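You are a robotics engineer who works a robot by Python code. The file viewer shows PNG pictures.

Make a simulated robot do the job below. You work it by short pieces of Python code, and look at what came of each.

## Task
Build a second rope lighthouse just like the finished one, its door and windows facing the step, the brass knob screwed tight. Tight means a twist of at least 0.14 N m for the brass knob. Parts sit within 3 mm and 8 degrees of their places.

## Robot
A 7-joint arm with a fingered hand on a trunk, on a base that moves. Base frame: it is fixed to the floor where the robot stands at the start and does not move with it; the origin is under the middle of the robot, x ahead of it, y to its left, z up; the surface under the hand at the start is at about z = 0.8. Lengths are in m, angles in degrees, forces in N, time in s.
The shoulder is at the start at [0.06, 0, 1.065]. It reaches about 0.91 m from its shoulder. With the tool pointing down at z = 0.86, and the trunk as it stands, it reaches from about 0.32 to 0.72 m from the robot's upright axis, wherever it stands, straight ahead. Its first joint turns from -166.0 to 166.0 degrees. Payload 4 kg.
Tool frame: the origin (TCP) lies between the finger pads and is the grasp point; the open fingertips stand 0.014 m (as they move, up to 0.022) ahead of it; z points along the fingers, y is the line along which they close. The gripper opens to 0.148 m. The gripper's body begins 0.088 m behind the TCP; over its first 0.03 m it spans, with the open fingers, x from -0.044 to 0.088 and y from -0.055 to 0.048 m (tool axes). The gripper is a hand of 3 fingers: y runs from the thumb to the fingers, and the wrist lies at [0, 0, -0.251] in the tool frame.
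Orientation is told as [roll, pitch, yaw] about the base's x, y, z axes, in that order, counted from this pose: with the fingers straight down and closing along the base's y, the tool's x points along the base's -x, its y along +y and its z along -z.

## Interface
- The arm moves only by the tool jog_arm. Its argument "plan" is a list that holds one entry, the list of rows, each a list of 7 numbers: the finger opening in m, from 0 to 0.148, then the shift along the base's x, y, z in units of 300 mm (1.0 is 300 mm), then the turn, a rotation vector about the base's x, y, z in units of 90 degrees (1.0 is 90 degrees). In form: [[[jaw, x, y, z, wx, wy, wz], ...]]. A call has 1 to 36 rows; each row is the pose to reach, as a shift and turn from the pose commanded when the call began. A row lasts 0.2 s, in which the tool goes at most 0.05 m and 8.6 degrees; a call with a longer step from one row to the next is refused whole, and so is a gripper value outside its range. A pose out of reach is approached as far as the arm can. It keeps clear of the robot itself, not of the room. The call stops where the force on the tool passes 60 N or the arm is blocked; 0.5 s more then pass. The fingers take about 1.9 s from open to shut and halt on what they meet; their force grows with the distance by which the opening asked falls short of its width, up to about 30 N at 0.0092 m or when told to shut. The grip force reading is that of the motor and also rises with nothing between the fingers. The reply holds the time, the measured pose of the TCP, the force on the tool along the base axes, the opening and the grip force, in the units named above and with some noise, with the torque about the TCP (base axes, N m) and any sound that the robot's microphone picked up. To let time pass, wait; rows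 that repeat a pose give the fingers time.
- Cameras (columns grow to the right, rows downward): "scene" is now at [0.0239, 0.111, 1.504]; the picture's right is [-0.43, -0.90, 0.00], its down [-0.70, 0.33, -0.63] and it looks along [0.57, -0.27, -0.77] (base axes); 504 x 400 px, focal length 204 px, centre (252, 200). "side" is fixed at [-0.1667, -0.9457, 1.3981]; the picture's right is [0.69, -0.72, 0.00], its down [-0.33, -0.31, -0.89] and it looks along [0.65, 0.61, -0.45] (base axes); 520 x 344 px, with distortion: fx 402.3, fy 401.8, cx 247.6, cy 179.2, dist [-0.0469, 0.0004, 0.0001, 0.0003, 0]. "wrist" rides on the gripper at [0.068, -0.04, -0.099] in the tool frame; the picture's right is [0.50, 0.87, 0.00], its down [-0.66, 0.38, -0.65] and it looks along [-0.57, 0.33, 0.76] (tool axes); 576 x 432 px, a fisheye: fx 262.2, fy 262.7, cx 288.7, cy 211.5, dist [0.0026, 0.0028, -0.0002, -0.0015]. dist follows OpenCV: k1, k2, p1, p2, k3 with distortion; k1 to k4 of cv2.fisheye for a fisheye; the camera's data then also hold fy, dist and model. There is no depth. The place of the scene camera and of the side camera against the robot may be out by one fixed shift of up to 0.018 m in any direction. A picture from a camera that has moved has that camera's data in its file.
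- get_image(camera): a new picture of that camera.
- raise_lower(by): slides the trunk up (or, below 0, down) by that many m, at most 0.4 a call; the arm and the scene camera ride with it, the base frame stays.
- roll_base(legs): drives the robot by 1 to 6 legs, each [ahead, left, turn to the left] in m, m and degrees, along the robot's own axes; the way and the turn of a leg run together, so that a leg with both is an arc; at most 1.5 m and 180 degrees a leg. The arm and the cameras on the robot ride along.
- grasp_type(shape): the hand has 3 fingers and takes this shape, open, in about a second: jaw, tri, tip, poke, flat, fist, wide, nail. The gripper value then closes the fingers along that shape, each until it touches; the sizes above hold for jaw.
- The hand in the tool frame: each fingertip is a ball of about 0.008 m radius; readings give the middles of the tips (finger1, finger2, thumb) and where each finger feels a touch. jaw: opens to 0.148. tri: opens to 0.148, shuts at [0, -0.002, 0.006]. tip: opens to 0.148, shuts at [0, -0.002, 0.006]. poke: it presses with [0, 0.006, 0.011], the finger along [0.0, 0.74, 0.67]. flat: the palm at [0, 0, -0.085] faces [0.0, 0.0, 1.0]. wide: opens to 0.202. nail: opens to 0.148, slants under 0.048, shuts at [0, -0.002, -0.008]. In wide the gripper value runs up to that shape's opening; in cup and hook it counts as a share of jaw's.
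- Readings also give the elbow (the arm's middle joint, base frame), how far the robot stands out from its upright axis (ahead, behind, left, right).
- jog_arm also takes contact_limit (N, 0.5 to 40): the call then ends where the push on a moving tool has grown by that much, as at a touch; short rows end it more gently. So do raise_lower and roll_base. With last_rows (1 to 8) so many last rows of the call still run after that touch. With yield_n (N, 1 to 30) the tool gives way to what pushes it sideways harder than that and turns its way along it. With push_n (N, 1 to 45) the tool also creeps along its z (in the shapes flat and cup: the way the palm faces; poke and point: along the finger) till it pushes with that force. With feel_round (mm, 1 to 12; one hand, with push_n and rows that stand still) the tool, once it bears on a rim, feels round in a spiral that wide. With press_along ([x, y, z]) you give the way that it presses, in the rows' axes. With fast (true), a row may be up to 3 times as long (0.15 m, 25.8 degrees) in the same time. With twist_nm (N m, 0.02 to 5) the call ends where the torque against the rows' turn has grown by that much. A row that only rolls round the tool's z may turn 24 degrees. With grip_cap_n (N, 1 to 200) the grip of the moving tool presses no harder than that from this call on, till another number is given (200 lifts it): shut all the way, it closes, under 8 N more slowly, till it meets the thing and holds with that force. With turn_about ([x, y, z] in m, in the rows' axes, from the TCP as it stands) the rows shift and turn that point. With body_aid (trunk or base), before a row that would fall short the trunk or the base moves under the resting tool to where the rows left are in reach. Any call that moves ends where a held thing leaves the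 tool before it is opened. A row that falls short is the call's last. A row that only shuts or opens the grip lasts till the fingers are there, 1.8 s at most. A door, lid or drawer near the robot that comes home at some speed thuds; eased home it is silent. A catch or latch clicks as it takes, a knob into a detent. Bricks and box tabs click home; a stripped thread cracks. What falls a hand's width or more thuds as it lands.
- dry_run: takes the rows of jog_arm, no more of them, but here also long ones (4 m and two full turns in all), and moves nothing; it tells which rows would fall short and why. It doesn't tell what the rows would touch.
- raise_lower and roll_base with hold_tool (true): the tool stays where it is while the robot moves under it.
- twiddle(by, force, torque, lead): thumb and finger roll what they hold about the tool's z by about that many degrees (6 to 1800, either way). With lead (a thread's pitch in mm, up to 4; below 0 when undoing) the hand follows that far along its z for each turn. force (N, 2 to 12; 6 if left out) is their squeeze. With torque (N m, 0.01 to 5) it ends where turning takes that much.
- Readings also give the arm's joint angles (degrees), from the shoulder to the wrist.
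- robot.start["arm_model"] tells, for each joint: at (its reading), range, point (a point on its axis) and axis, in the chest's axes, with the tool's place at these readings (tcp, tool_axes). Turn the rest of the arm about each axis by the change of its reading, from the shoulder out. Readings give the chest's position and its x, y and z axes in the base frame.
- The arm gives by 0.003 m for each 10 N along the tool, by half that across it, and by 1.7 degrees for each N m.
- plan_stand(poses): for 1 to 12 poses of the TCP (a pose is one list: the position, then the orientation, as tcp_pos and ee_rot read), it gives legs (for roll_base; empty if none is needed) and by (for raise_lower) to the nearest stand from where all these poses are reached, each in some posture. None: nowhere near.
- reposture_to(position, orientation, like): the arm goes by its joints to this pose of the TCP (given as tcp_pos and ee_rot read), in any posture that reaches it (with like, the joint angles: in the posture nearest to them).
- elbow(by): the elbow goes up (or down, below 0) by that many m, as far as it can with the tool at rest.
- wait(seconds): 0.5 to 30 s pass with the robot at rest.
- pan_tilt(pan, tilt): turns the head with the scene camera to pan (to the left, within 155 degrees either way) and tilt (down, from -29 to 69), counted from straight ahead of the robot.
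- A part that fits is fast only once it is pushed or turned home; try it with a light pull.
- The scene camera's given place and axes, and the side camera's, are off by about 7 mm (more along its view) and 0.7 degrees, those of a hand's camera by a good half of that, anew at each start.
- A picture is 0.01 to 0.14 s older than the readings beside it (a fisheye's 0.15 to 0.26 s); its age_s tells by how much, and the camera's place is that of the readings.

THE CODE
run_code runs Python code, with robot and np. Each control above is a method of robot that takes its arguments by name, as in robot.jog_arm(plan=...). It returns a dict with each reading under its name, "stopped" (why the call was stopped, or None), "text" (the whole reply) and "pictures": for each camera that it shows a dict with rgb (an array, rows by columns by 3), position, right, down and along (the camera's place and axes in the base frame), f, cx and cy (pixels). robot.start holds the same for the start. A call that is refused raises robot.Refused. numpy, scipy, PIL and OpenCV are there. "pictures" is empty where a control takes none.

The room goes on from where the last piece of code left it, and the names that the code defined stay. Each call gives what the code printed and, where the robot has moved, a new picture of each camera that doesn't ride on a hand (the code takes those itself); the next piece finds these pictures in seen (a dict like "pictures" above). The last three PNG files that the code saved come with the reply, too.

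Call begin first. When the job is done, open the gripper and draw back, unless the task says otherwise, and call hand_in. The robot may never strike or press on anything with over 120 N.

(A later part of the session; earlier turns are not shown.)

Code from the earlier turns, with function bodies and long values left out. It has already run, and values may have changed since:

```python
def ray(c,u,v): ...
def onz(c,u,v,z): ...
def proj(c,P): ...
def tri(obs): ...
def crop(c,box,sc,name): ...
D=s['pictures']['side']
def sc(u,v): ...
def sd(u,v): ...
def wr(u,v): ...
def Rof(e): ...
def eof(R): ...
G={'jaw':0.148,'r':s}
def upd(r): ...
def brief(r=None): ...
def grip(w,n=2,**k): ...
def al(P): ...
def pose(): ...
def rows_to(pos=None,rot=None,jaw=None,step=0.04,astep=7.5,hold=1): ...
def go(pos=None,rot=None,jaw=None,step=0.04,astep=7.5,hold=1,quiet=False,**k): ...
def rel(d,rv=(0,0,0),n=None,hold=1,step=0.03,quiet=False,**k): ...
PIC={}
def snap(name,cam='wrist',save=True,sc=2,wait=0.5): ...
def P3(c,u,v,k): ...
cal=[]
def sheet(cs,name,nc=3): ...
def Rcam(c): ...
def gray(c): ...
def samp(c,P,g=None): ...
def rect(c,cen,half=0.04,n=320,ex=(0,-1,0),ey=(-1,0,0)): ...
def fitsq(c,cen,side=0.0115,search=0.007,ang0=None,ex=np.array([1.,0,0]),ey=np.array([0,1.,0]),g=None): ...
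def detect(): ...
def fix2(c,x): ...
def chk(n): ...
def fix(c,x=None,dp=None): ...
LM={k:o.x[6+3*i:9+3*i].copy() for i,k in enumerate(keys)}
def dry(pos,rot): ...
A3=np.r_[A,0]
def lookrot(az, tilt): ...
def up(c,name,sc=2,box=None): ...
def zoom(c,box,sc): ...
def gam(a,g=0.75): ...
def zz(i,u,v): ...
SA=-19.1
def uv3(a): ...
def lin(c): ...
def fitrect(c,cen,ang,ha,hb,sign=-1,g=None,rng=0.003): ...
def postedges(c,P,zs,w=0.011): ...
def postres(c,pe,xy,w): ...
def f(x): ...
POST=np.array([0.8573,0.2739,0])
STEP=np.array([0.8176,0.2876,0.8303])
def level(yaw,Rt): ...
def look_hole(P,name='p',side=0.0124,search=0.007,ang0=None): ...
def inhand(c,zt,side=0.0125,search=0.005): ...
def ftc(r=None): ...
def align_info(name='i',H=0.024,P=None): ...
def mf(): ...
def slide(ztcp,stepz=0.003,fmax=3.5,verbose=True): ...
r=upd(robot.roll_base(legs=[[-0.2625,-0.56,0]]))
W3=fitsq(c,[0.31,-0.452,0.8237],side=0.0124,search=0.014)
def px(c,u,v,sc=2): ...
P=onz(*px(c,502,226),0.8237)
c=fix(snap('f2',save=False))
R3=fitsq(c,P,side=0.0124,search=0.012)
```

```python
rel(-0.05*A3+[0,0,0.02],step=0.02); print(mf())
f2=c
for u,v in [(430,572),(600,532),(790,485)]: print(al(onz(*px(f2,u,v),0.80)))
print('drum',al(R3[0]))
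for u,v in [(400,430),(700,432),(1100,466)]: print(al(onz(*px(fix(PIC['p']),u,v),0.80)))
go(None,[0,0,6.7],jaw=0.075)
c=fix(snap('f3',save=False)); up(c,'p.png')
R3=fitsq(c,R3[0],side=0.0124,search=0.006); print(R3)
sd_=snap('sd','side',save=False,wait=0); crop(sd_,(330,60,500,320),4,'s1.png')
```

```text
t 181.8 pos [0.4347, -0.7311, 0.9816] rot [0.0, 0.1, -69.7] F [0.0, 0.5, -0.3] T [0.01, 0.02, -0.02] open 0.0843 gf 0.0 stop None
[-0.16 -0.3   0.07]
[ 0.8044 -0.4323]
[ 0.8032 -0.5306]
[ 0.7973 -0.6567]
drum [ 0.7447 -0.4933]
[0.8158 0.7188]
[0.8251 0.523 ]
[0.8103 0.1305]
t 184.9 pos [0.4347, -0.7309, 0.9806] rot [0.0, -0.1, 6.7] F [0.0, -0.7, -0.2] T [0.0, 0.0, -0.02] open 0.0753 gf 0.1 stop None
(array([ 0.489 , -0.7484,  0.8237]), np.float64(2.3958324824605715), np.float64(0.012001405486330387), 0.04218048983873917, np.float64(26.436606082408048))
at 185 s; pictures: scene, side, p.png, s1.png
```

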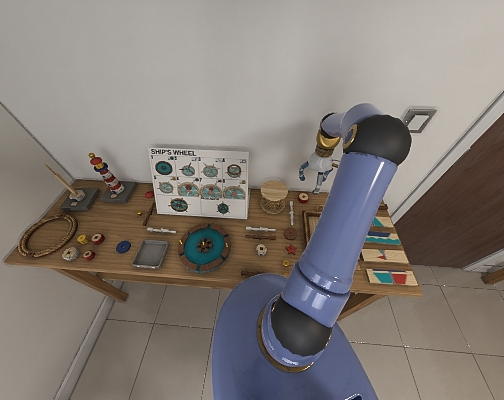

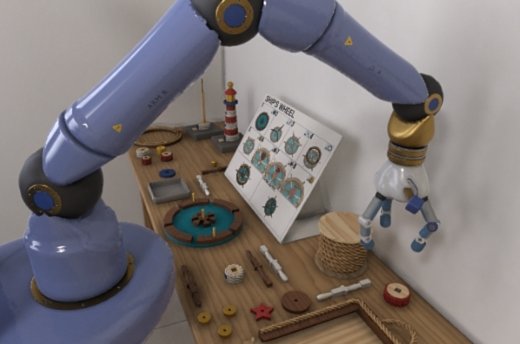

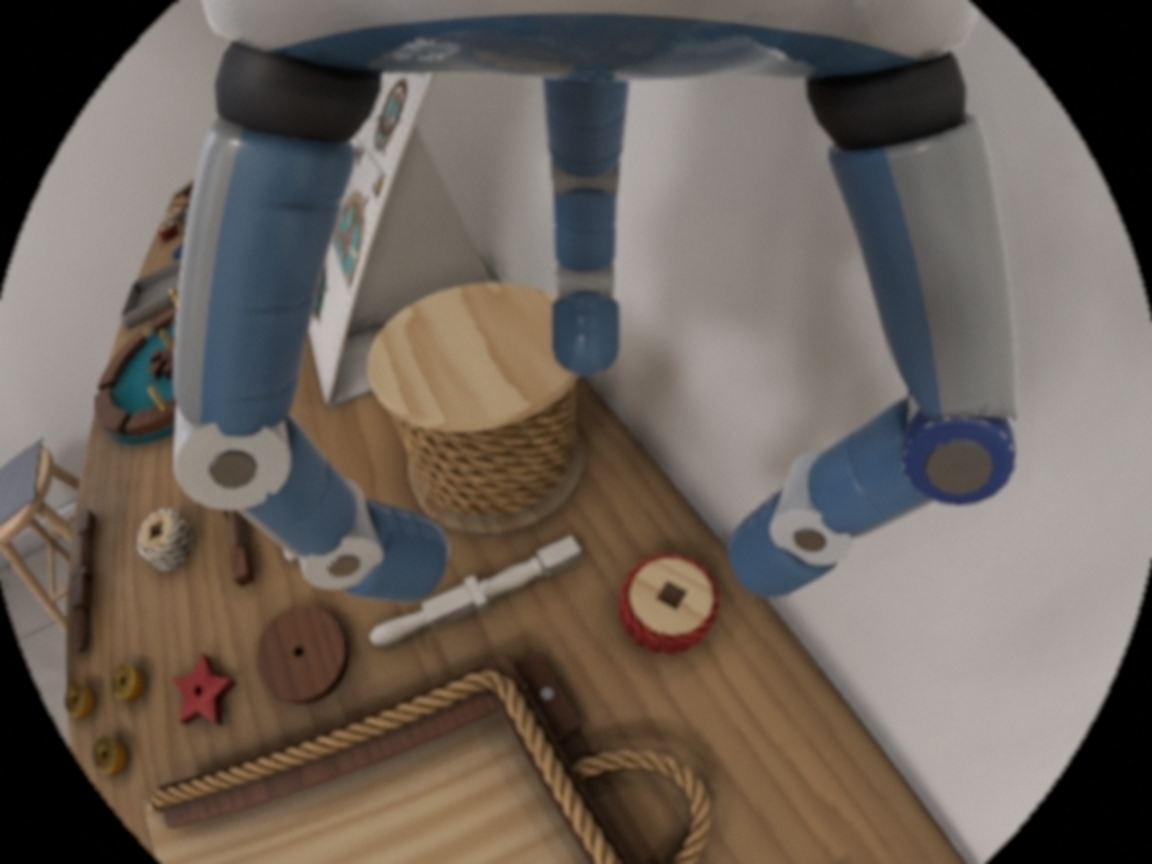

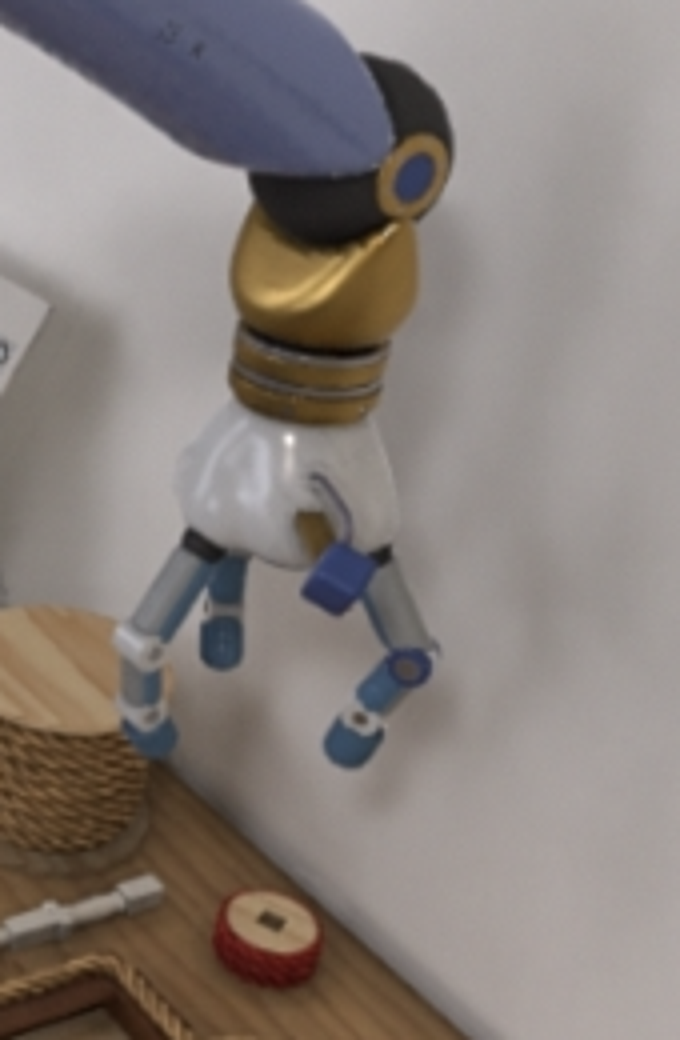

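```python
f3=c
Pd=(R3[0]+np.array([0.4889,-0.7476,0.8237]))/2
sp,e=tri([px(f3,478,357),px(f2,195,720),(D,346,225)]); print('spool',sp,e,np.linalg.norm(sp[:2]-Pd[:2]))
for n,(u,v,z) in dict(spoolrim=(560,400,sp[2]),tray=(505,678,0.83),lug=(560,675,0.81),handle=(650,755,0.81),spoke=(578,555,0.81)).items():
    Q=onz(*px(f3,u,v),z)-Pd; print(n,np.hypot(*Q[:2]).round(3),np.degrees(np.arctan2(Q[1],Q[0])).round())
go([Pd[0],Pd[1],0.95],[0,0,6],contact_limit=3,step=0.02)
go([Pd[0],Pd[1],0.87],[0,0,6],contact_limit=3,step=0.02)
c,Q,a=look_hole(Pd); up(c,'p.png')
```

```text
spool [ 0.5068 -0.6064  0.9092] [array([3.4, 5.7]), array([ 5.7, -1.3]), array([2.8, 4.4])] 0.1427558434004661
spoolrim 0.081 81.0
tray 0.096 155.0
lug 0.07 160.0
handle 0.083 -153.0
spoke 0.059 93.0
t 188.7 pos [0.4886, -0.7478, 0.95] rot [0.0, 0.1, 6.2] F [-0.2, 0.5, 0.6] T [-0.03, 0.01, 0.0] open 0.0753 gf 0.1 stop None
t 192.2 pos [0.49, -0.7478, 0.8704] rot [0.2, 0.1, 5.6] F [-0.3, 0.8, 0.9] T [-0.01, 0.04, 0.01] open 0.0753 gf 0.0 stop None
hole [ 0.4913 -0.7482  0.8237] ang 2.8 side 12.41 err 0.06 tcp [ 0.4901 -0.7477  0.8713] [ 0.18 -0.02  5.54]
at 193 s; pictures: scene, side, p.png
```

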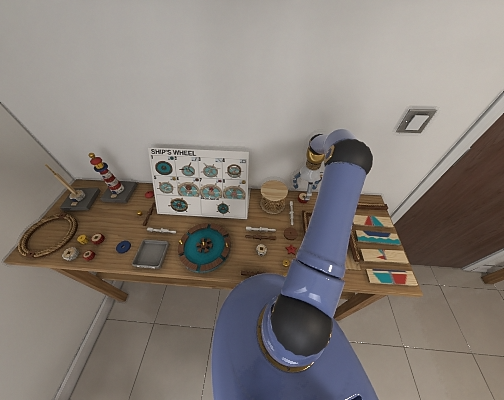

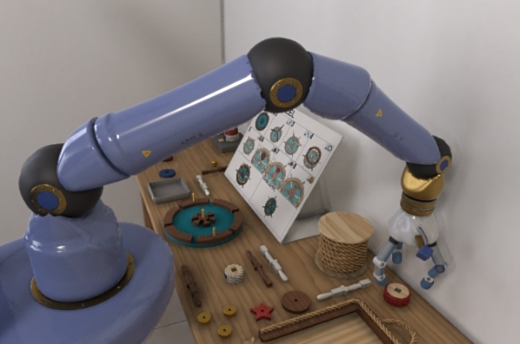

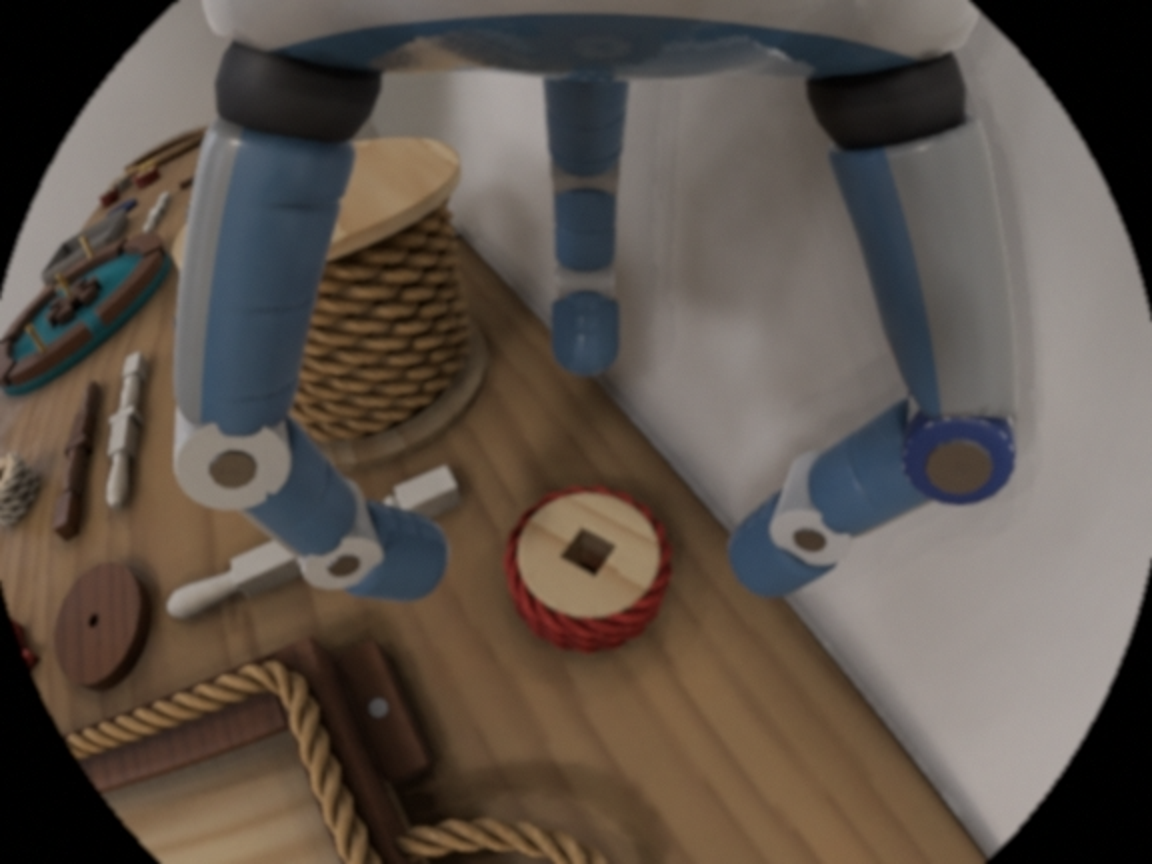

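```python
def pick(P,yaw,ztcp,wshut,cap=12,side=0.0124):
    c,Q,a=look_hole(P,side=side)
    d=Q-c['T'][0]; r=rel([d[0],d[1],ztcp+0.022-c['T'][0][2]],level(yaw,c['T'][1]),step=0.01,contact_limit=4,quiet=True)
    if r['stopped']: return None
    c,Q2,a=look_hole(Q,side=side); Q=(Q+Q2)/2
    d=Q2-c['T'][0]; r=rel([d[0],d[1],ztcp-c['T'][0][2]],level(yaw,c['T'][1]),step=0.008,contact_limit=4,quiet=True)
    if r['stopped']: return None
    c,Q3,a=look_hole(Q,side=side); print('pre-grip residual',(Q3-Q)*1000)
    r=grip(wshut,n=3,grip_cap_n=cap); print(r['opening'],r['grasp_force'],r.get('touch'),r['mean force'])
    c=fix(snap('g',save=False)); pt,Rt=c['T']
    G['zt']=pt[2]-P[2]; G['axis']=Rt.T@[0,0,-1.]; G['q']=inhand(c,G['zt'])
    print('zt',G['zt'],G['q'],ftc())
    return c
c=pick(np.r_[Q[:2],0.8237],6,0.822,0.03)
if c is not None:
    up(c,'p.png')
    rel([0,0,0.03],step=0.01,quiet=True); rel(-0.03*A3+[0,0,0.12],step=0.025)
    c=fix(snap('t',save=False)); print(inhand(c,G['zt']),ftc(),G['r']['mean force'])
```

```text
hole [ 0.4913 -0.7482  0.8237] ang 2.6 side 12.39 err 0.06 tcp [ 0.4901 -0.7477  0.8712] [ 0.18 -0.01  5.54]
hole [ 0.4898 -0.7484  0.8237] ang 2.5 side 12.54 err 0.03 tcp [ 0.4895 -0.7483  0.8426] [0.28 0.05 6.01]
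hole [ 0.4893 -0.7475  0.8237] ang 2.4 side 12.60 err 0.03 tcp [ 0.4902 -0.748   0.8226] [-0.4  -0.11  6.16]
pre-grip residual [-1.2004  0.7807  0.    ]
0.0489 12.2 [[0.0245, 0.0127, 0.0057], [-0.0233, 0.0126, 0.0057], [0.0005, -0.0259, 0.0054]] [0.08, -0.31, 0.43]
zt -0.0011550206801193008 (array([-0.0004,  0.0005, -0.0012]), np.float64(2.1402783808155164), np.float64(0.012703910411002257), 0.04944137478898669) (array([-0.0005,  0.001 ]), np.float64(0.03152594743901752))
t 201.5 pos [0.4639, -0.7353, 0.9734] rot [-0.4, 0.0, 6.1] F [0.3, 0.3, 0.6] T [0.02, 0.0, 0.02] open 0.0491 gf 11.8 stop None
(array([-0.0001,  0.0002, -0.0012]), np.float64(2.669946722121381), np.float64(0.012655275250824534), 0.041219948235777286) (array([-0.0001, -0.0005]), np.float64(0.03183737324830563)) [0.15, -0.17, 0.18]
at 202 s; pictures: scene, side, p.png
```

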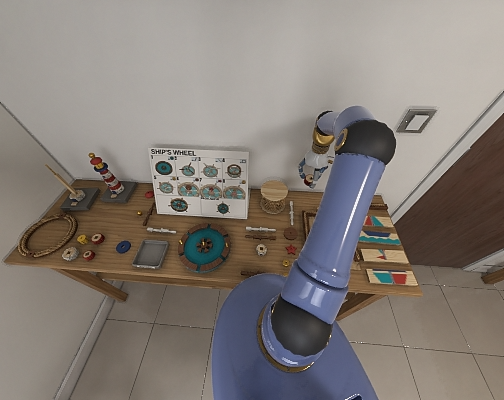

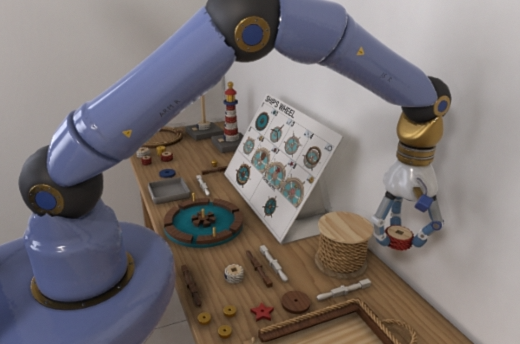

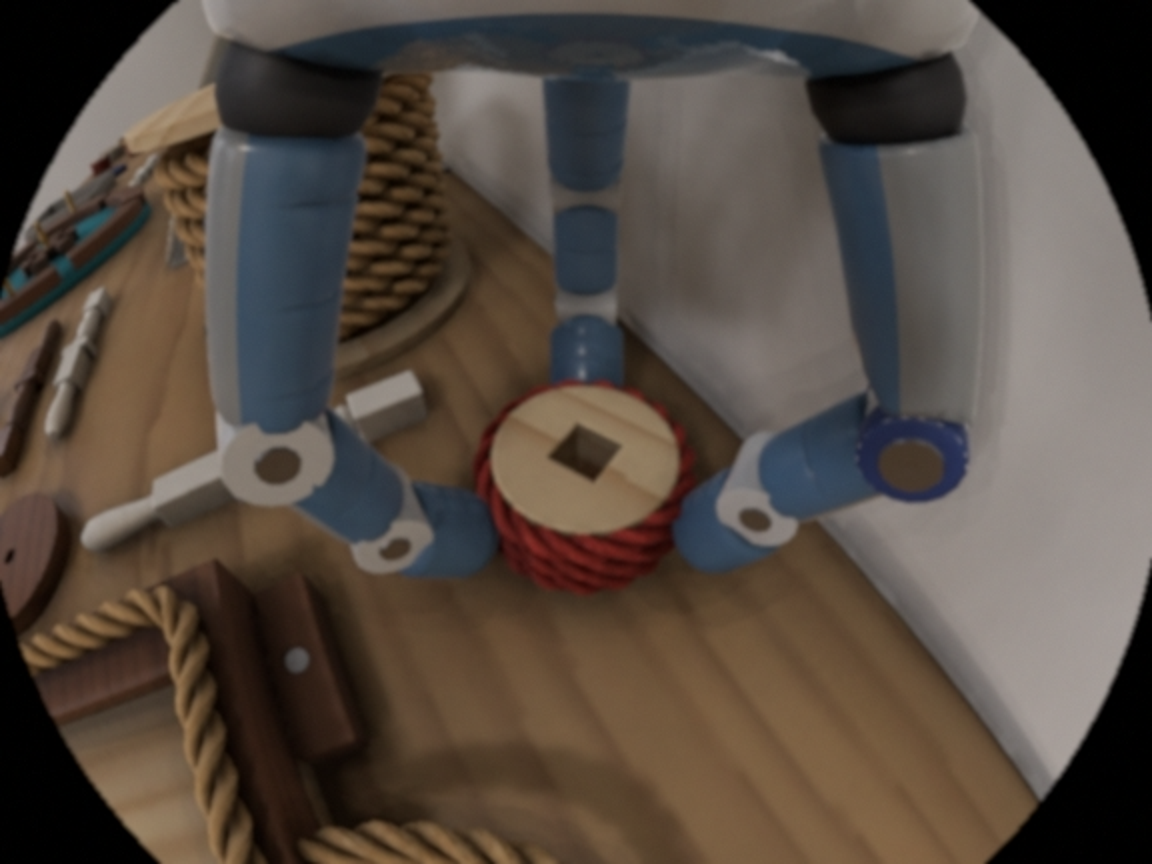

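```python
go([0.33,-0.62,1.09],[0,0,-16]); go([0.36,-0.38,1.10],[0,0,-16])
ch=G['r']['chest position']
r=upd(robot.roll_base(legs=[[0.2145-ch[0]+0.003,0.145-ch[1]-0.001,0]])); print(r['robot x, y, heading'],r['chest position'],r['stands out'],r['stopped'],r['tcp_pos'])
upd(robot.pan_tilt(pan=20,tilt=50))
go([0.78,0.27,1.09],[0,0,-15.7])
go([0.857,0.274,1.075],[0,0,-15.7],step=0.02)
c,d,da,zb,ax=align_info(); up(c,'p.png')
```

```text
t 203.9 pos [0.3295, -0.6207, 1.0907] rot [0.1, 0.0, -16.1] F [-0.4, -0.2, -0.9] T [-0.01, -0.01, -0.02] open 0.0494 gf 12.1 stop None
t 205.7 pos [0.359, -0.3816, 1.0996] rot [-0.2, -0.1, -16.1] F [-0.3, 0.3, -0.8] T [-0.01, -0.02, -0.01] open 0.0494 gf 11.7 stop None
[0.2159, 0.1437, 0.4] [0.216, 0.1479, 1.1322] [0.479, 0.338, 0.315, 0.298] None [0.6245, 0.1787, 1.0988]
t 212.9 pos [0.7802, 0.2699, 1.0896] rot [0.0, 0.1, -15.6] F [-0.4, -0.3, 0.0] T [0.01, 0.01, 0.0] open 0.049 gf 11.4 stop None
t 214.1 pos [0.8569, 0.2741, 1.0768] rot [-0.2, 0.0, -15.6] F [0.8, -0.7, -0.4] T [0.02, 0.03, -0.01] open 0.049 gf 11.8 stop None
step dp [ 0.6557 -0.2609] q [-0.4186  0.2229 -1.155 ] side 12.65 e 0.06 | bottom z 1.0536 need [ 0.4426 -0.8934] dyaw 0.1 tilt [0.226  0.2372] F [0.09, 0.08, -0.32]
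at 215 s; pictures: scene, side, p.png
```

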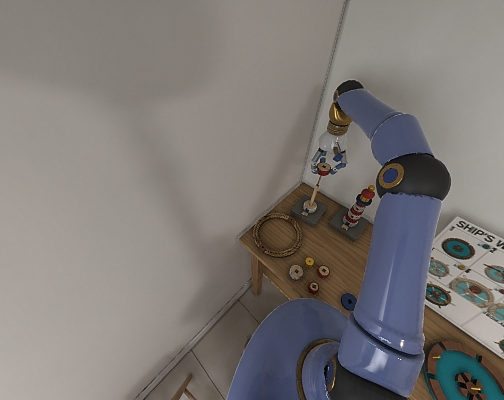

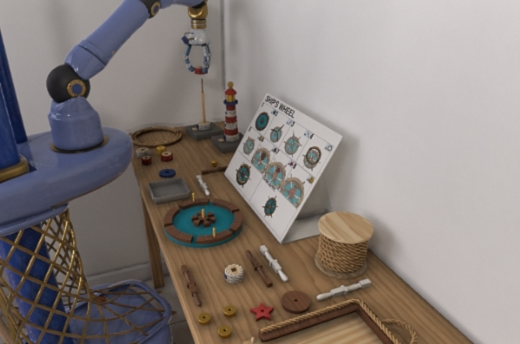

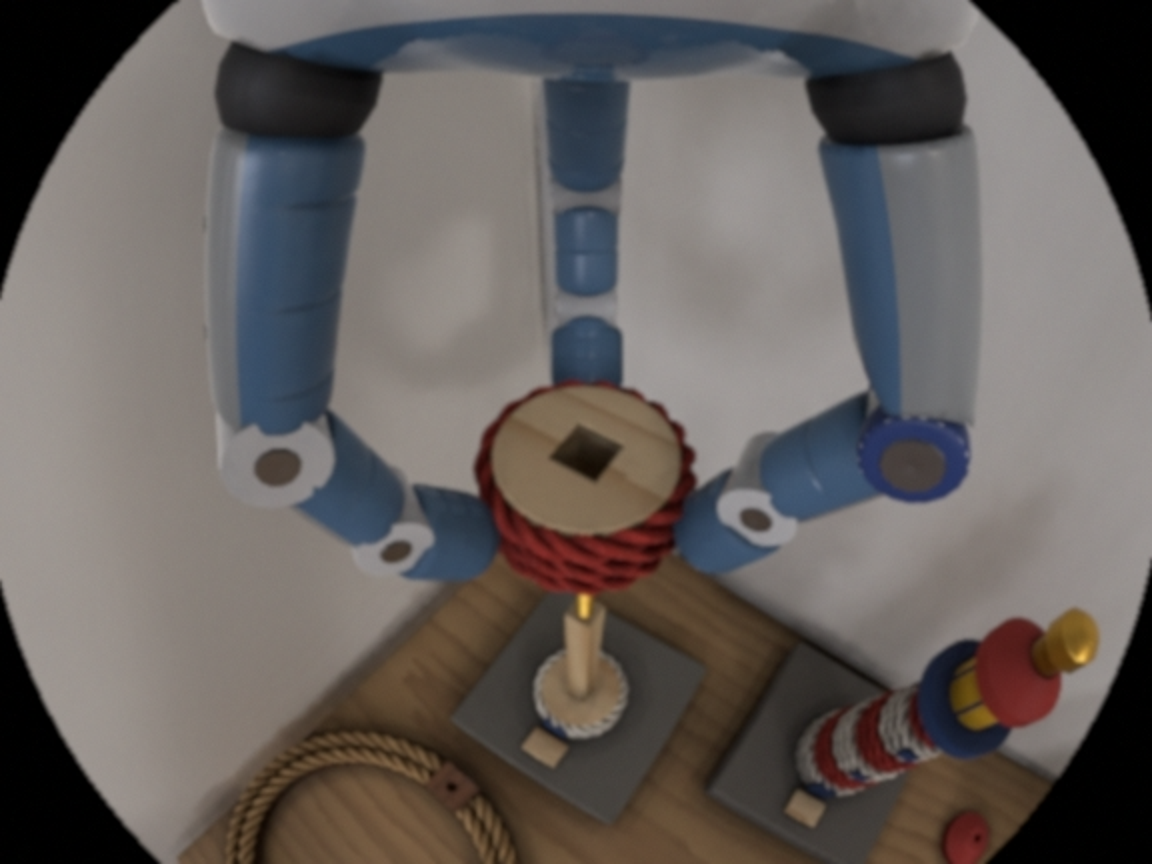

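```python
def align2(H=0.024,verbose=True):
    c0=snap('i',save=False); c=fix(c0)
    dp=STEP-fitrect(c,STEP,SA,0.0082,0.0117)[0]; c=fix(c0,dp=dp); pt,Rt=c['T']
    q=G['qf']; ax=Rt@G['axis']; bot=pt+Rt@q+ax*H
    n=Rt@G['nf']; da=(SA-np.degrees(np.arctan2(n[1],n[0]))+45)%90-45
    d=(POST-bot)[:2]
    if verbose: print('dp',dp[:2]*1000,'zb %.4f'%bot[2],'need',d*1000,'dyaw %.1f'%da,'tilt',np.degrees(ax[:2]).round(2),'F',G['r'].get('mean force'))
    return c,d,da,bot[2],ax
def freeze(c):
    q,a,sd,e=inhand(c,G['zt']); G['qf']=q; G['nf']=c['T'][1].T@uv3(a); print('frozen',q*1000,a,sd,e)
def tiltfix(ax): return np.degrees(np.cross(ax,[0,0,-1.]))
def thread(bias,H=0.024,zstop=0.968):
    c,d,da,zb,ax=align2(H)
    e=d+bias; rel([e[0],e[1],0],tiltfix(ax)+[0,0,da],quiet=True)
    r=rel([0,0,0.985-zb],step=0.006,contact_limit=3,quiet=True)
    if r['stopped']: return False
    for it in range(4):
        c,d,da,zb,ax=align2(H); e=d+bias
        if np.linalg.norm(e)<0.00035: break
        rel([e[0]*0.8,e[1]*0.8,0],[0,0,da*0.6],quiet=True)
    F0=mf(); F=F0; z=zb
    while z>zstop:
        lat=np.clip(F[:2]*0.0003*(np.abs(F[:2])>0.45),-0.0005,0.0005)
        rel([lat[0],lat[1],-0.0015],hold=1,quiet=True); z-=0.0015; F=mf(); print('%.4f'%z,G['r']['tcp_pos'],F,G['r']['wrist_torque'])
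        if F[2]>2.5: align2(H); return False
    align2(H); return True
freeze(c)
ok=thread(np.array([0.0010,-0.0001])); print(ok)
up(fix(PIC['i']),'p.png',3,(168,20,408,330))
```

```text
frozen [-0.4186  0.2229 -1.155 ] 70.77336858071769 0.012650392748528107 0.06262694563826685
dp [ 0.6859 -0.1941] zb 1.0536 need [ 0.3563 -1.0035] dyaw 0.1 tilt [0.24 0.25] F [-0.04, 0.39, -0.35]
dp [-0.821  -0.9021] zb 0.9847 need [-0.9441  0.3417] dyaw 0.2 tilt [-0.28  0.16] F [-0.4, -0.04, -0.03]
0.9832 [0.8584, 0.2745, 1.0071] [ 0.   -0.14 -0.24] [0.0, 0.02, 0.03]
0.9817 [0.8574, 0.2738, 1.0056] [-0.47 -0.5  -0.36] [0.02, 0.01, -0.04]
0.9802 [0.8572, 0.2725, 1.0032] [ 0.08  0.39 -0.24] [0.04, 0.0, 0.0]
0.9787 [0.8579, 0.273, 1.0027] [-0.27  0.08 -0.29] [0.02, 0.02, -0.02]
0.9772 [0.8578, 0.2732, 0.9998] [-0.06 -0.1  -0.1 ] [0.0, 0.0, -0.01]
0.9757 [0.8582, 0.2716, 0.9988] [ 0.11  0.   -0.27] [-0.03, -0.01, 0.0]
0.9742 [0.8582, 0.2734, 0.9965] [0.04 0.25 0.06] [0.04, 0.0, 0.02]
0.9727 [0.8592, 0.2734, 0.9958] [ 0.39 -0.06  0.19] [-0.01, 0.03, 0.01]
0.9712 [0.8583, 0.2733, 0.9942] [-0.6   0.27 -0.16] [-0.01, 0.04, -0.02]
0.9697 [0.8579, 0.2734, 0.9924] [0.7  1.02 0.12] [0.0, -0.03, -0.02]
0.9682 [0.8573, 0.2746, 0.9914] [ 0.11 -0.38 -0.14] [-0.01, 0.01, 0.01]
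0.9667 [0.8584, 0.2721, 0.9892] [ 0.09  0.2  -0.4 ] [0.02, 0.03, 0.01]
dp [-0.4302  0.1481] zb 0.9660 need [-1.3406 -0.0835] dyaw 0.1 tilt [-0.2   0.15] F [0.49, 0.16, -0.33]
True
at 233 s; pictures: scene, side, p.png
```

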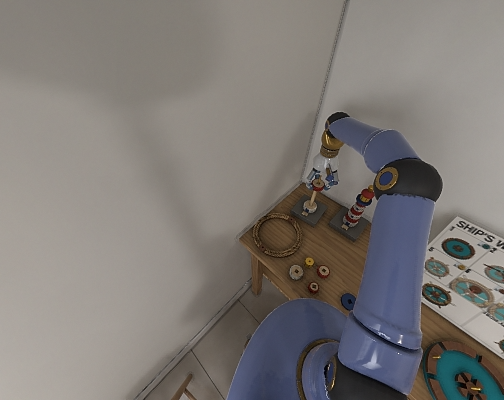

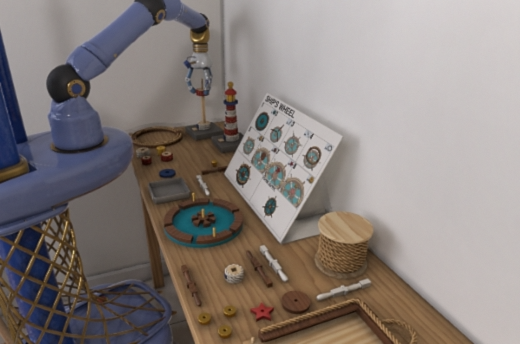

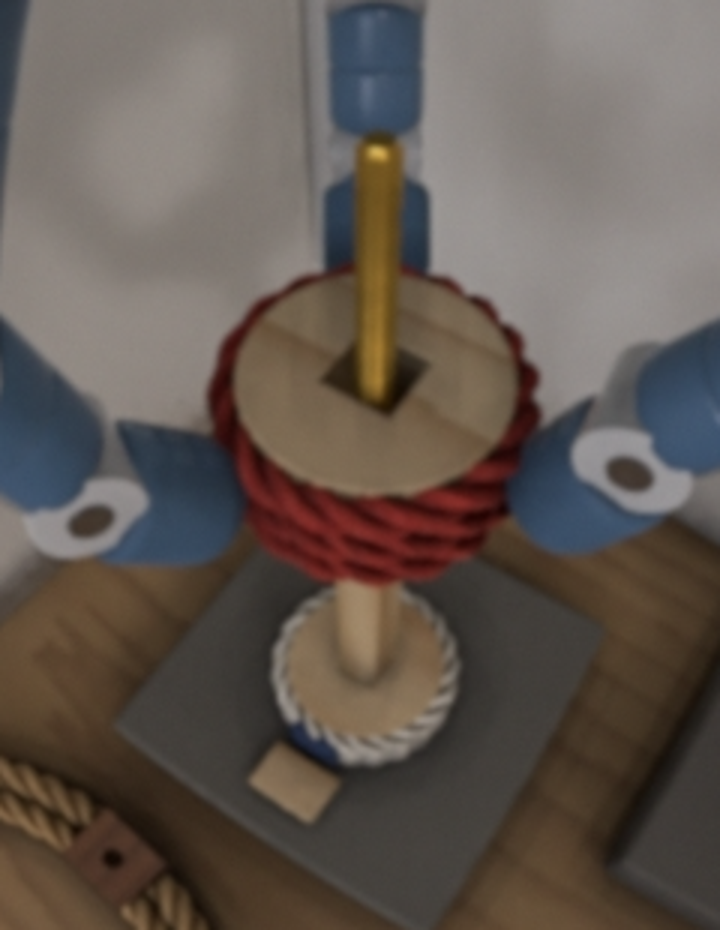

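```python
def release(w1,w2):
    r=grip(w1,n=3); print('heard:',r.get('heard'),r['mean force'])
    r=grip(w2,n=2); print('heard:',r.get('heard'))
F=slide(0.9535,verbose=False); print(F,G['r']['tcp_pos'])
if F[2]<2:
    release(0.056,0.075)
    c=fix(snap('p',save=False)); up(c,'p.png',2)
def corediam(c,P,r0=0.008,r1=0.03):
    rr=np.linspace(r0,r1,200); th=np.radians(np.arange(0,360,10))
    Pp=P+rr[:,None,None]*np.stack([np.cos(th),np.sin(th),0*th],1)[None]
    rgb=c['rgb'].astype(float); g=(rgb[...,1]-rgb[...,2])/(rgb.sum(-1)+1)
    pr=samp(c,Pp,g).mean(1); return 2*rr[np.argmin(np.gradient(pr))]
for k in ['door','w2','r1','r2']: print(k,[round(corediam(fix(cal[i]),LM[k])*1000,1) for i in (1,3,4,9)])
print('w3',corediam(fix(PIC['f1']),W3[0]),'r3',corediam(f3,R3[0]))
```

```text
[-0.48  0.65 -0.17] [0.8578, 0.2743, 0.9527]
heard: None [-0.23, 0.22, -0.01]
heard: None
door [np.float64(49.6), np.float64(48.9), np.float64(48.1), np.float64(47.8)]
w2 [np.float64(40.3), np.float64(40.8), np.float64(40.3), np.float64(40.5)]
r1 [np.float64(16.0), np.float64(39.9), np.float64(39.4), np.float64(38.6)]
r2 [np.float64(16.0), np.float64(31.5), np.float64(30.4), np.float64(30.2)]
w3 0.03147738693467336 r3 0.048060301507537685
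at 250 s; pictures: scene, side, p.png
```

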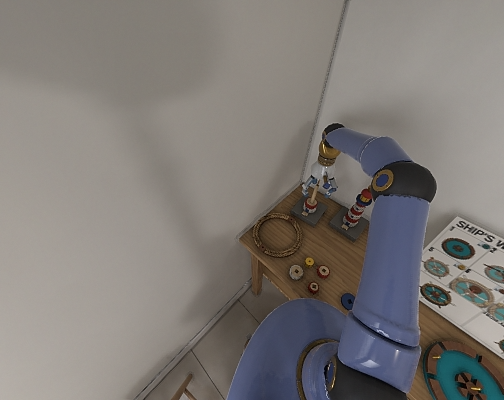

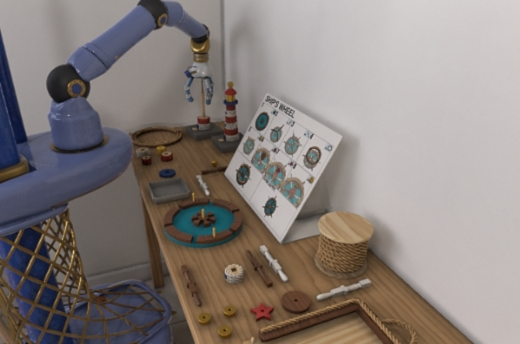

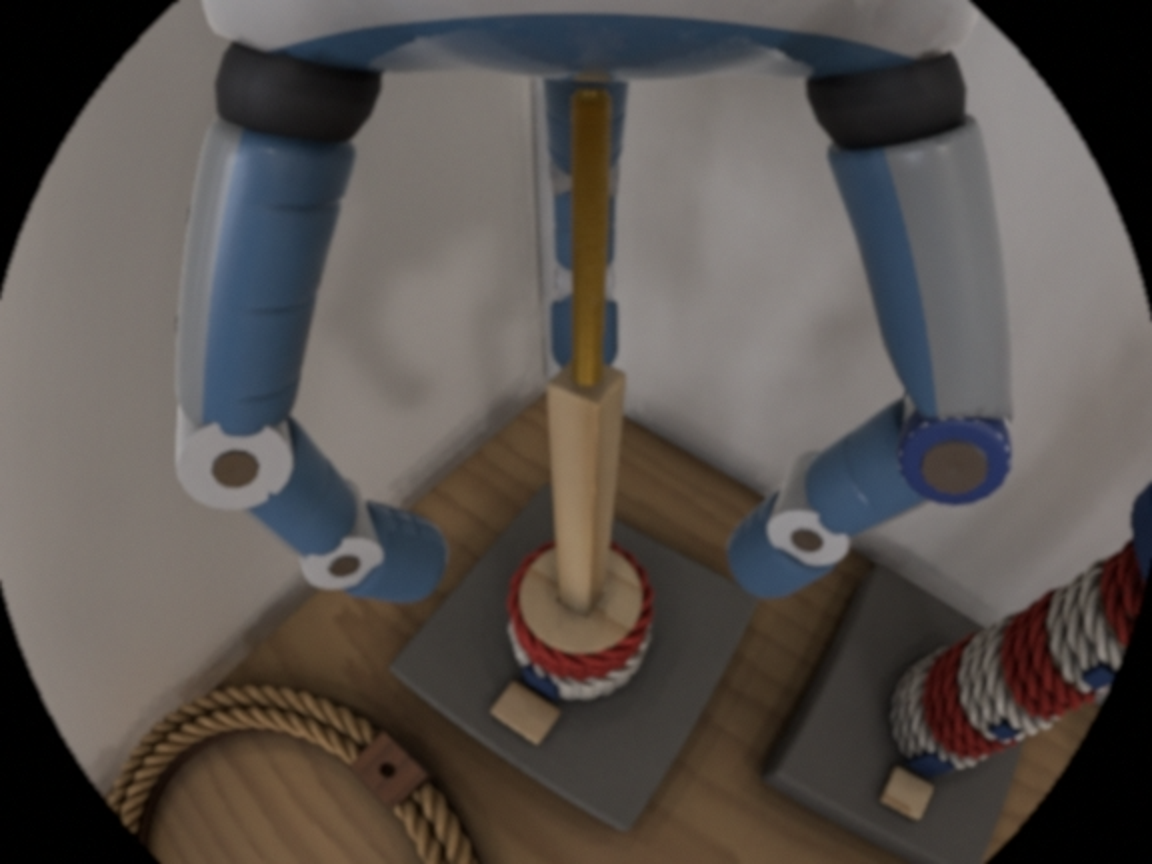

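```python
rel([0,0,0.13],step=0.025,quiet=True)
go([0.70,0.27,1.08],[0,0,-70],jaw=0.064,quiet=True)
print(dry([0.552,0.267,0.822],[0,0,-139.8]))
go([0.56,0.27,0.95],[0,0,-139.8],quiet=True)
go([0.552,0.267,0.872],[0,0,-139.8])
c,Q,a=look_hole(LM['w2']); up(c,'p.png'); print(G['r']['joint angles'])
```

```text
every row is in reach
fingertips at the last pose, as now bent (base frame): [[0.591, 0.275, 0.815], [0.537, 0.23, 0.815], [0.525, 0.298, 0.815]]
t 257.3 pos [0.5513, 0.2663, 0.8716] rot [0.0, -0.1, -139.8] F [-0.3, 0.4, 0.0] T [-0.01, 0.03, -0.04] open 0.0639 gf 0.1 stop None
hole [0.5517 0.2676 0.824 ] ang 70.0 side 12.36 err 0.19 tcp [0.5513 0.2663 0.8712] [   0.18    0.04 -139.87]
[-13.5, 25.3, 10.0, 139.0, -15.4, 16.6, 87.6]
at 258 s; pictures: scene, side, p.png
```

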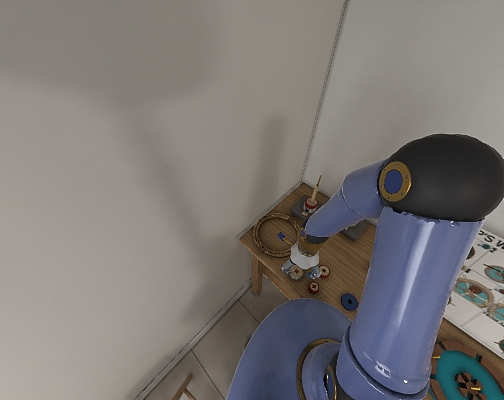

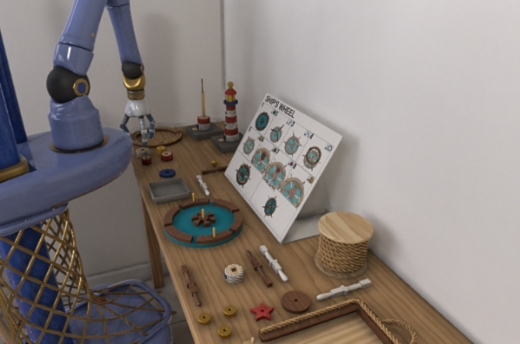

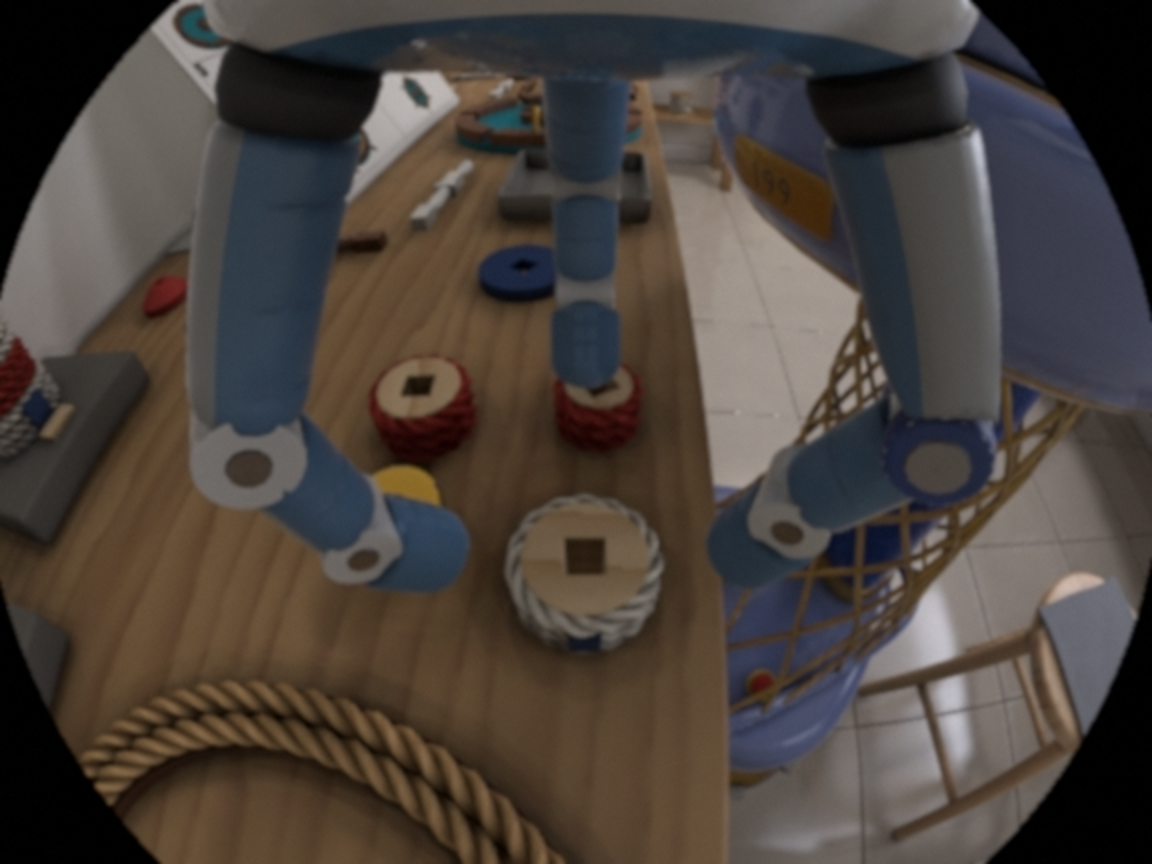

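```python
c=pick(np.r_[Q[:2],0.8238],-139.8,0.822,0.028)
if c is not None:
    up(c,'g.png')
    rel([0,0,0.03],step=0.01,quiet=True); rel([0.02,0,0.12],step=0.03,quiet=True)
    go([0.70,0.27,1.085],[0,0,-80],quiet=True)
    go([0.80,0.274,1.085],[0,0,-49],quiet=True)
    go([0.857,0.274,1.075],[0,0,-49],step=0.02)
    c,d,da,zb,ax=align_info(); up(c,'p.png'); print(ftc())
```

```text
hole [0.5517 0.2674 0.8238] ang 69.4 side 12.43 err 0.10 tcp [0.5513 0.2663 0.8712] [   0.19    0.05 -139.87]
hole [0.5518 0.2671 0.8238] ang 69.4 side 12.32 err 0.06 tcp [0.5525 0.2662 0.8429] [   0.04   -0.05 -139.79]
hole [0.5519 0.265  0.8238] ang 70.5 side 12.40 err 0.07 tcp [0.5521 0.2658 0.8248] [   0.03   -0.07 -139.82]
pre-grip residual [ 0.2125 -2.2575  0.    ]
0.0435 12.4 [[0.0217, 0.0129, 0.0056], [-0.0208, 0.0133, 0.0055], [-0.0009, -0.0219, 0.0059]] [-0.07, 0.29, 0.31]
zt 0.0008907843021046524 (array([-0.0007,  0.0022,  0.0009]), np.float64(71.75092559047307), np.float64(0.012687865755825183), 0.0496988654179825) (array([0.0007, 0.0011]), np.float64(0.02994915122041843))
t 271.5 pos [0.8587, 0.2742, 1.0758] rot [0.1, 0.0, -48.9] F [0.8, -0.1, -0.3] T [0.0, -0.01, -0.04] open 0.043 gf 12.2 stop None
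step dp [-0.038  -0.1751] q [-0.7377  2.8735  0.8908] side 12.58 e 0.08 | bottom z 1.0511 need [-4.3617 -1.1689] dyaw -2.3 tilt [0.0814 0.011 ] F [0.1, -0.09, -0.32]
(array([0.0004, 0.0025]), np.float64(0.02940777849864527))
at 272 s; pictures: scene, side, g.png, p.png
```

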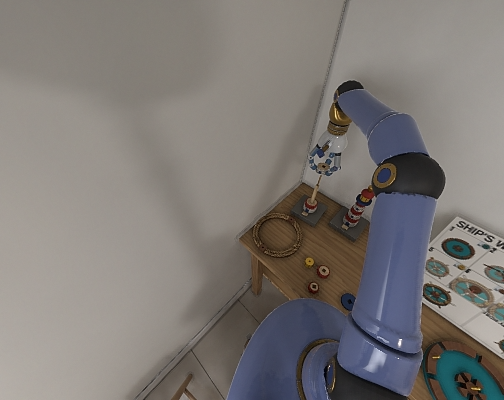

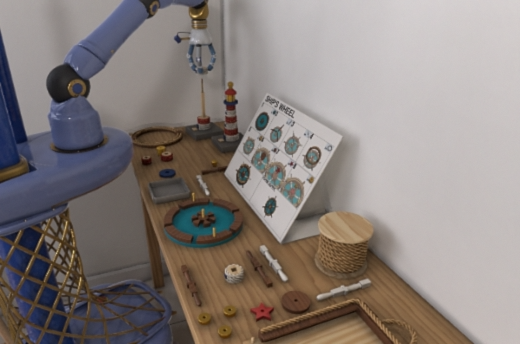

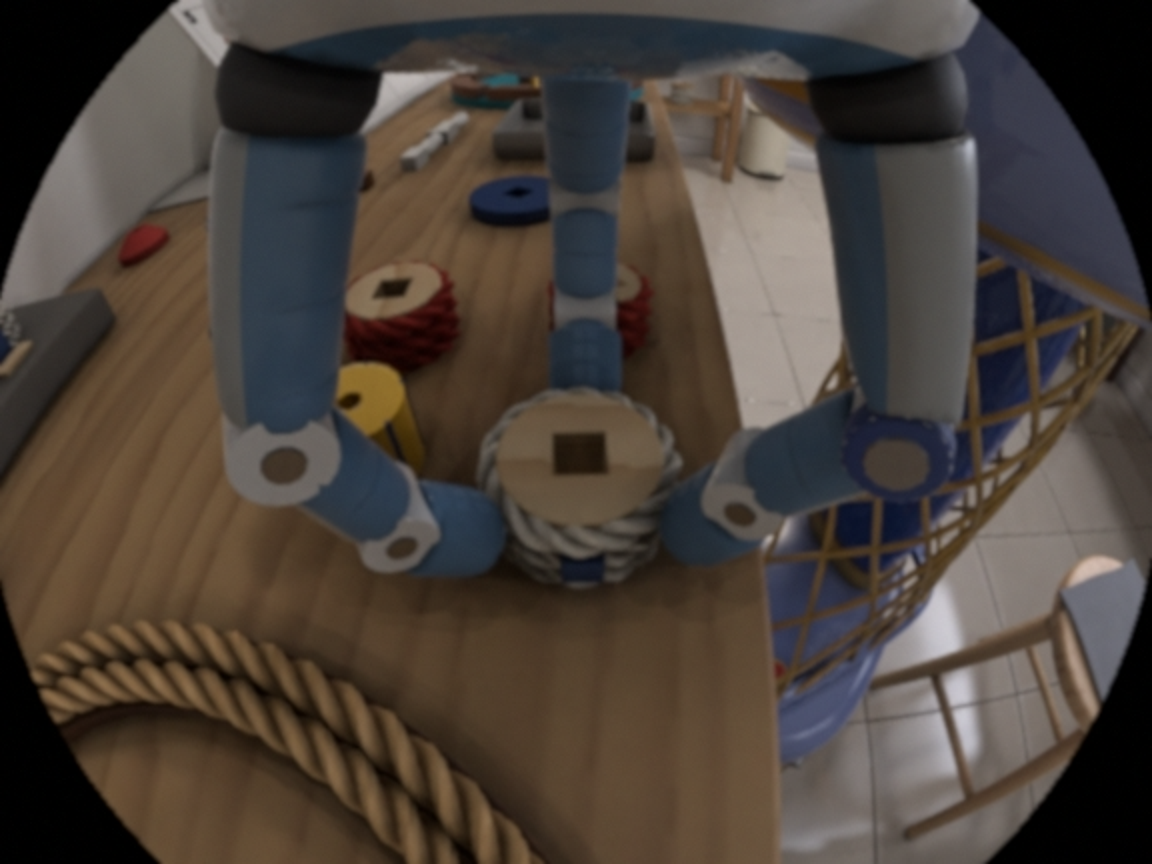

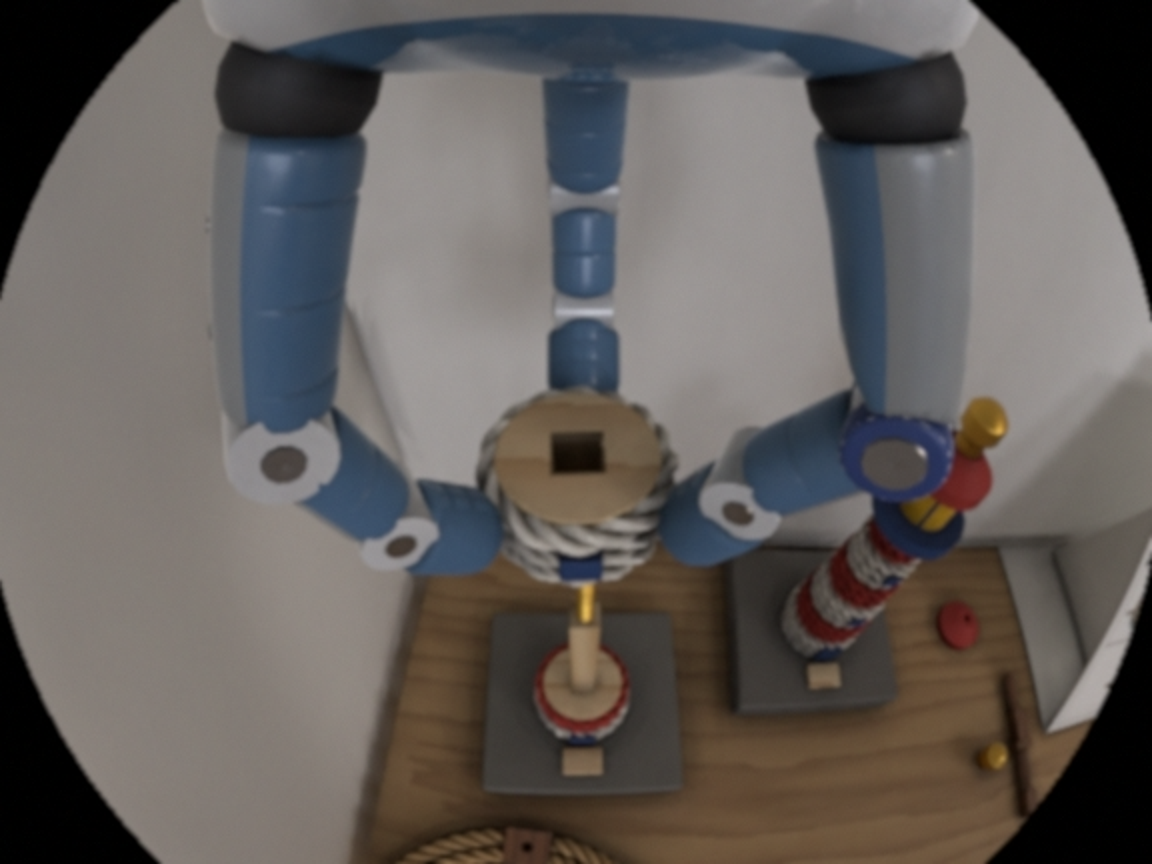

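```python
G['zt']=-0.0002
freeze(c)
ok=thread(np.array([0.0010,-0.0003])); print(ok)
up(fix(PIC['i']),'p.png',3,(168,20,408,330))
```

```text
frozen [ 0.0406  2.4289 -0.2   ] 73.20617764897827 0.012432869749073221 0.08417333428295076
dp [ 0.0821 -0.1623] zb 1.0523 need [-3.5536 -1.5166] dyaw -2.3 tilt [0.09 0.01] F [-0.16, -0.05, -0.17]
dp [-0.2041 -0.8039] zb 0.9857 need [ 0.4647 -1.1618] dyaw 0.1 tilt [0.07 0.01] F [0.04, 0.15, -0.4]
dp [-0.2676  1.3002] zb 0.9859 need [-0.3375  0.1259] dyaw 0.0 tilt [0.13 0.02] F [0.04, -0.39, -0.52]
dp [-0.2129 -0.1456] zb 0.9861 need [-1.4157 -0.6373] dyaw 0.0 tilt [ 0.12 -0.07] F [-0.11, 0.0, -0.06]
dp [-0.0863  0.2624] zb 0.9857 need [-1.1121  0.8189] dyaw -0.0 tilt [0.09 0.04] F [-0.1, -0.07, -0.34]
0.9842 [0.8563, 0.2724, 1.0087] [0.06 0.25 0.02] [0.0, 0.0, 0.0]
0.9827 [0.8558, 0.2725, 1.007] [ 0.33 -0.35 -0.31] [-0.01, 0.0, 0.01]
0.9812 [0.8558, 0.2717, 1.0041] [ 0.11  0.16 -0.47] [-0.01, 0.0, 0.01]
0.9797 [0.8564, 0.2715, 1.0032] [ 0.26 -0.18 -0.31] [0.01, 0.0, 0.0]
0.9782 [0.8569, 0.2719, 1.0026] [ 0.28  0.3  -0.15] [0.02, -0.04, 0.0]
0.9767 [0.8562, 0.2725, 1.0004] [-0.19  0.38 -0.14] [0.0, 0.02, -0.03]
0.9752 [0.8564, 0.2716, 0.9995] [ 0.1  -0.02 -0.08] [-0.01, -0.01, -0.02]
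0.9737 [0.8553, 0.2734, 0.9978] [ 0.22  0.04 -0.32] [0.01, -0.02, -0.01]
0.9722 [0.8559, 0.2715, 0.9957] [ 0.66  0.12 -0.27] [0.01, -0.02, -0.02]
0.9707 [0.8564, 0.2721, 0.9951] [ 0.09 -0.12 -0.59] [0.03, -0.01, -0.02]
0.9692 [0.8563, 0.2724, 0.9928] [-0.38  0.22 -0.24] [-0.01, 0.03, -0.02]
0.9677 [0.8559, 0.2717, 0.9929] [-0.33  0.29  0.08] [0.0, 0.01, 0.02]
dp [ 0.4021 -0.72  ] zb 0.9676 need [-0.775  0.725] dyaw 0.1 tilt [0.11 0.01] F [-0.36, 0.05, 0.01]
True
at 294 s; pictures: scene, side, p.png
```

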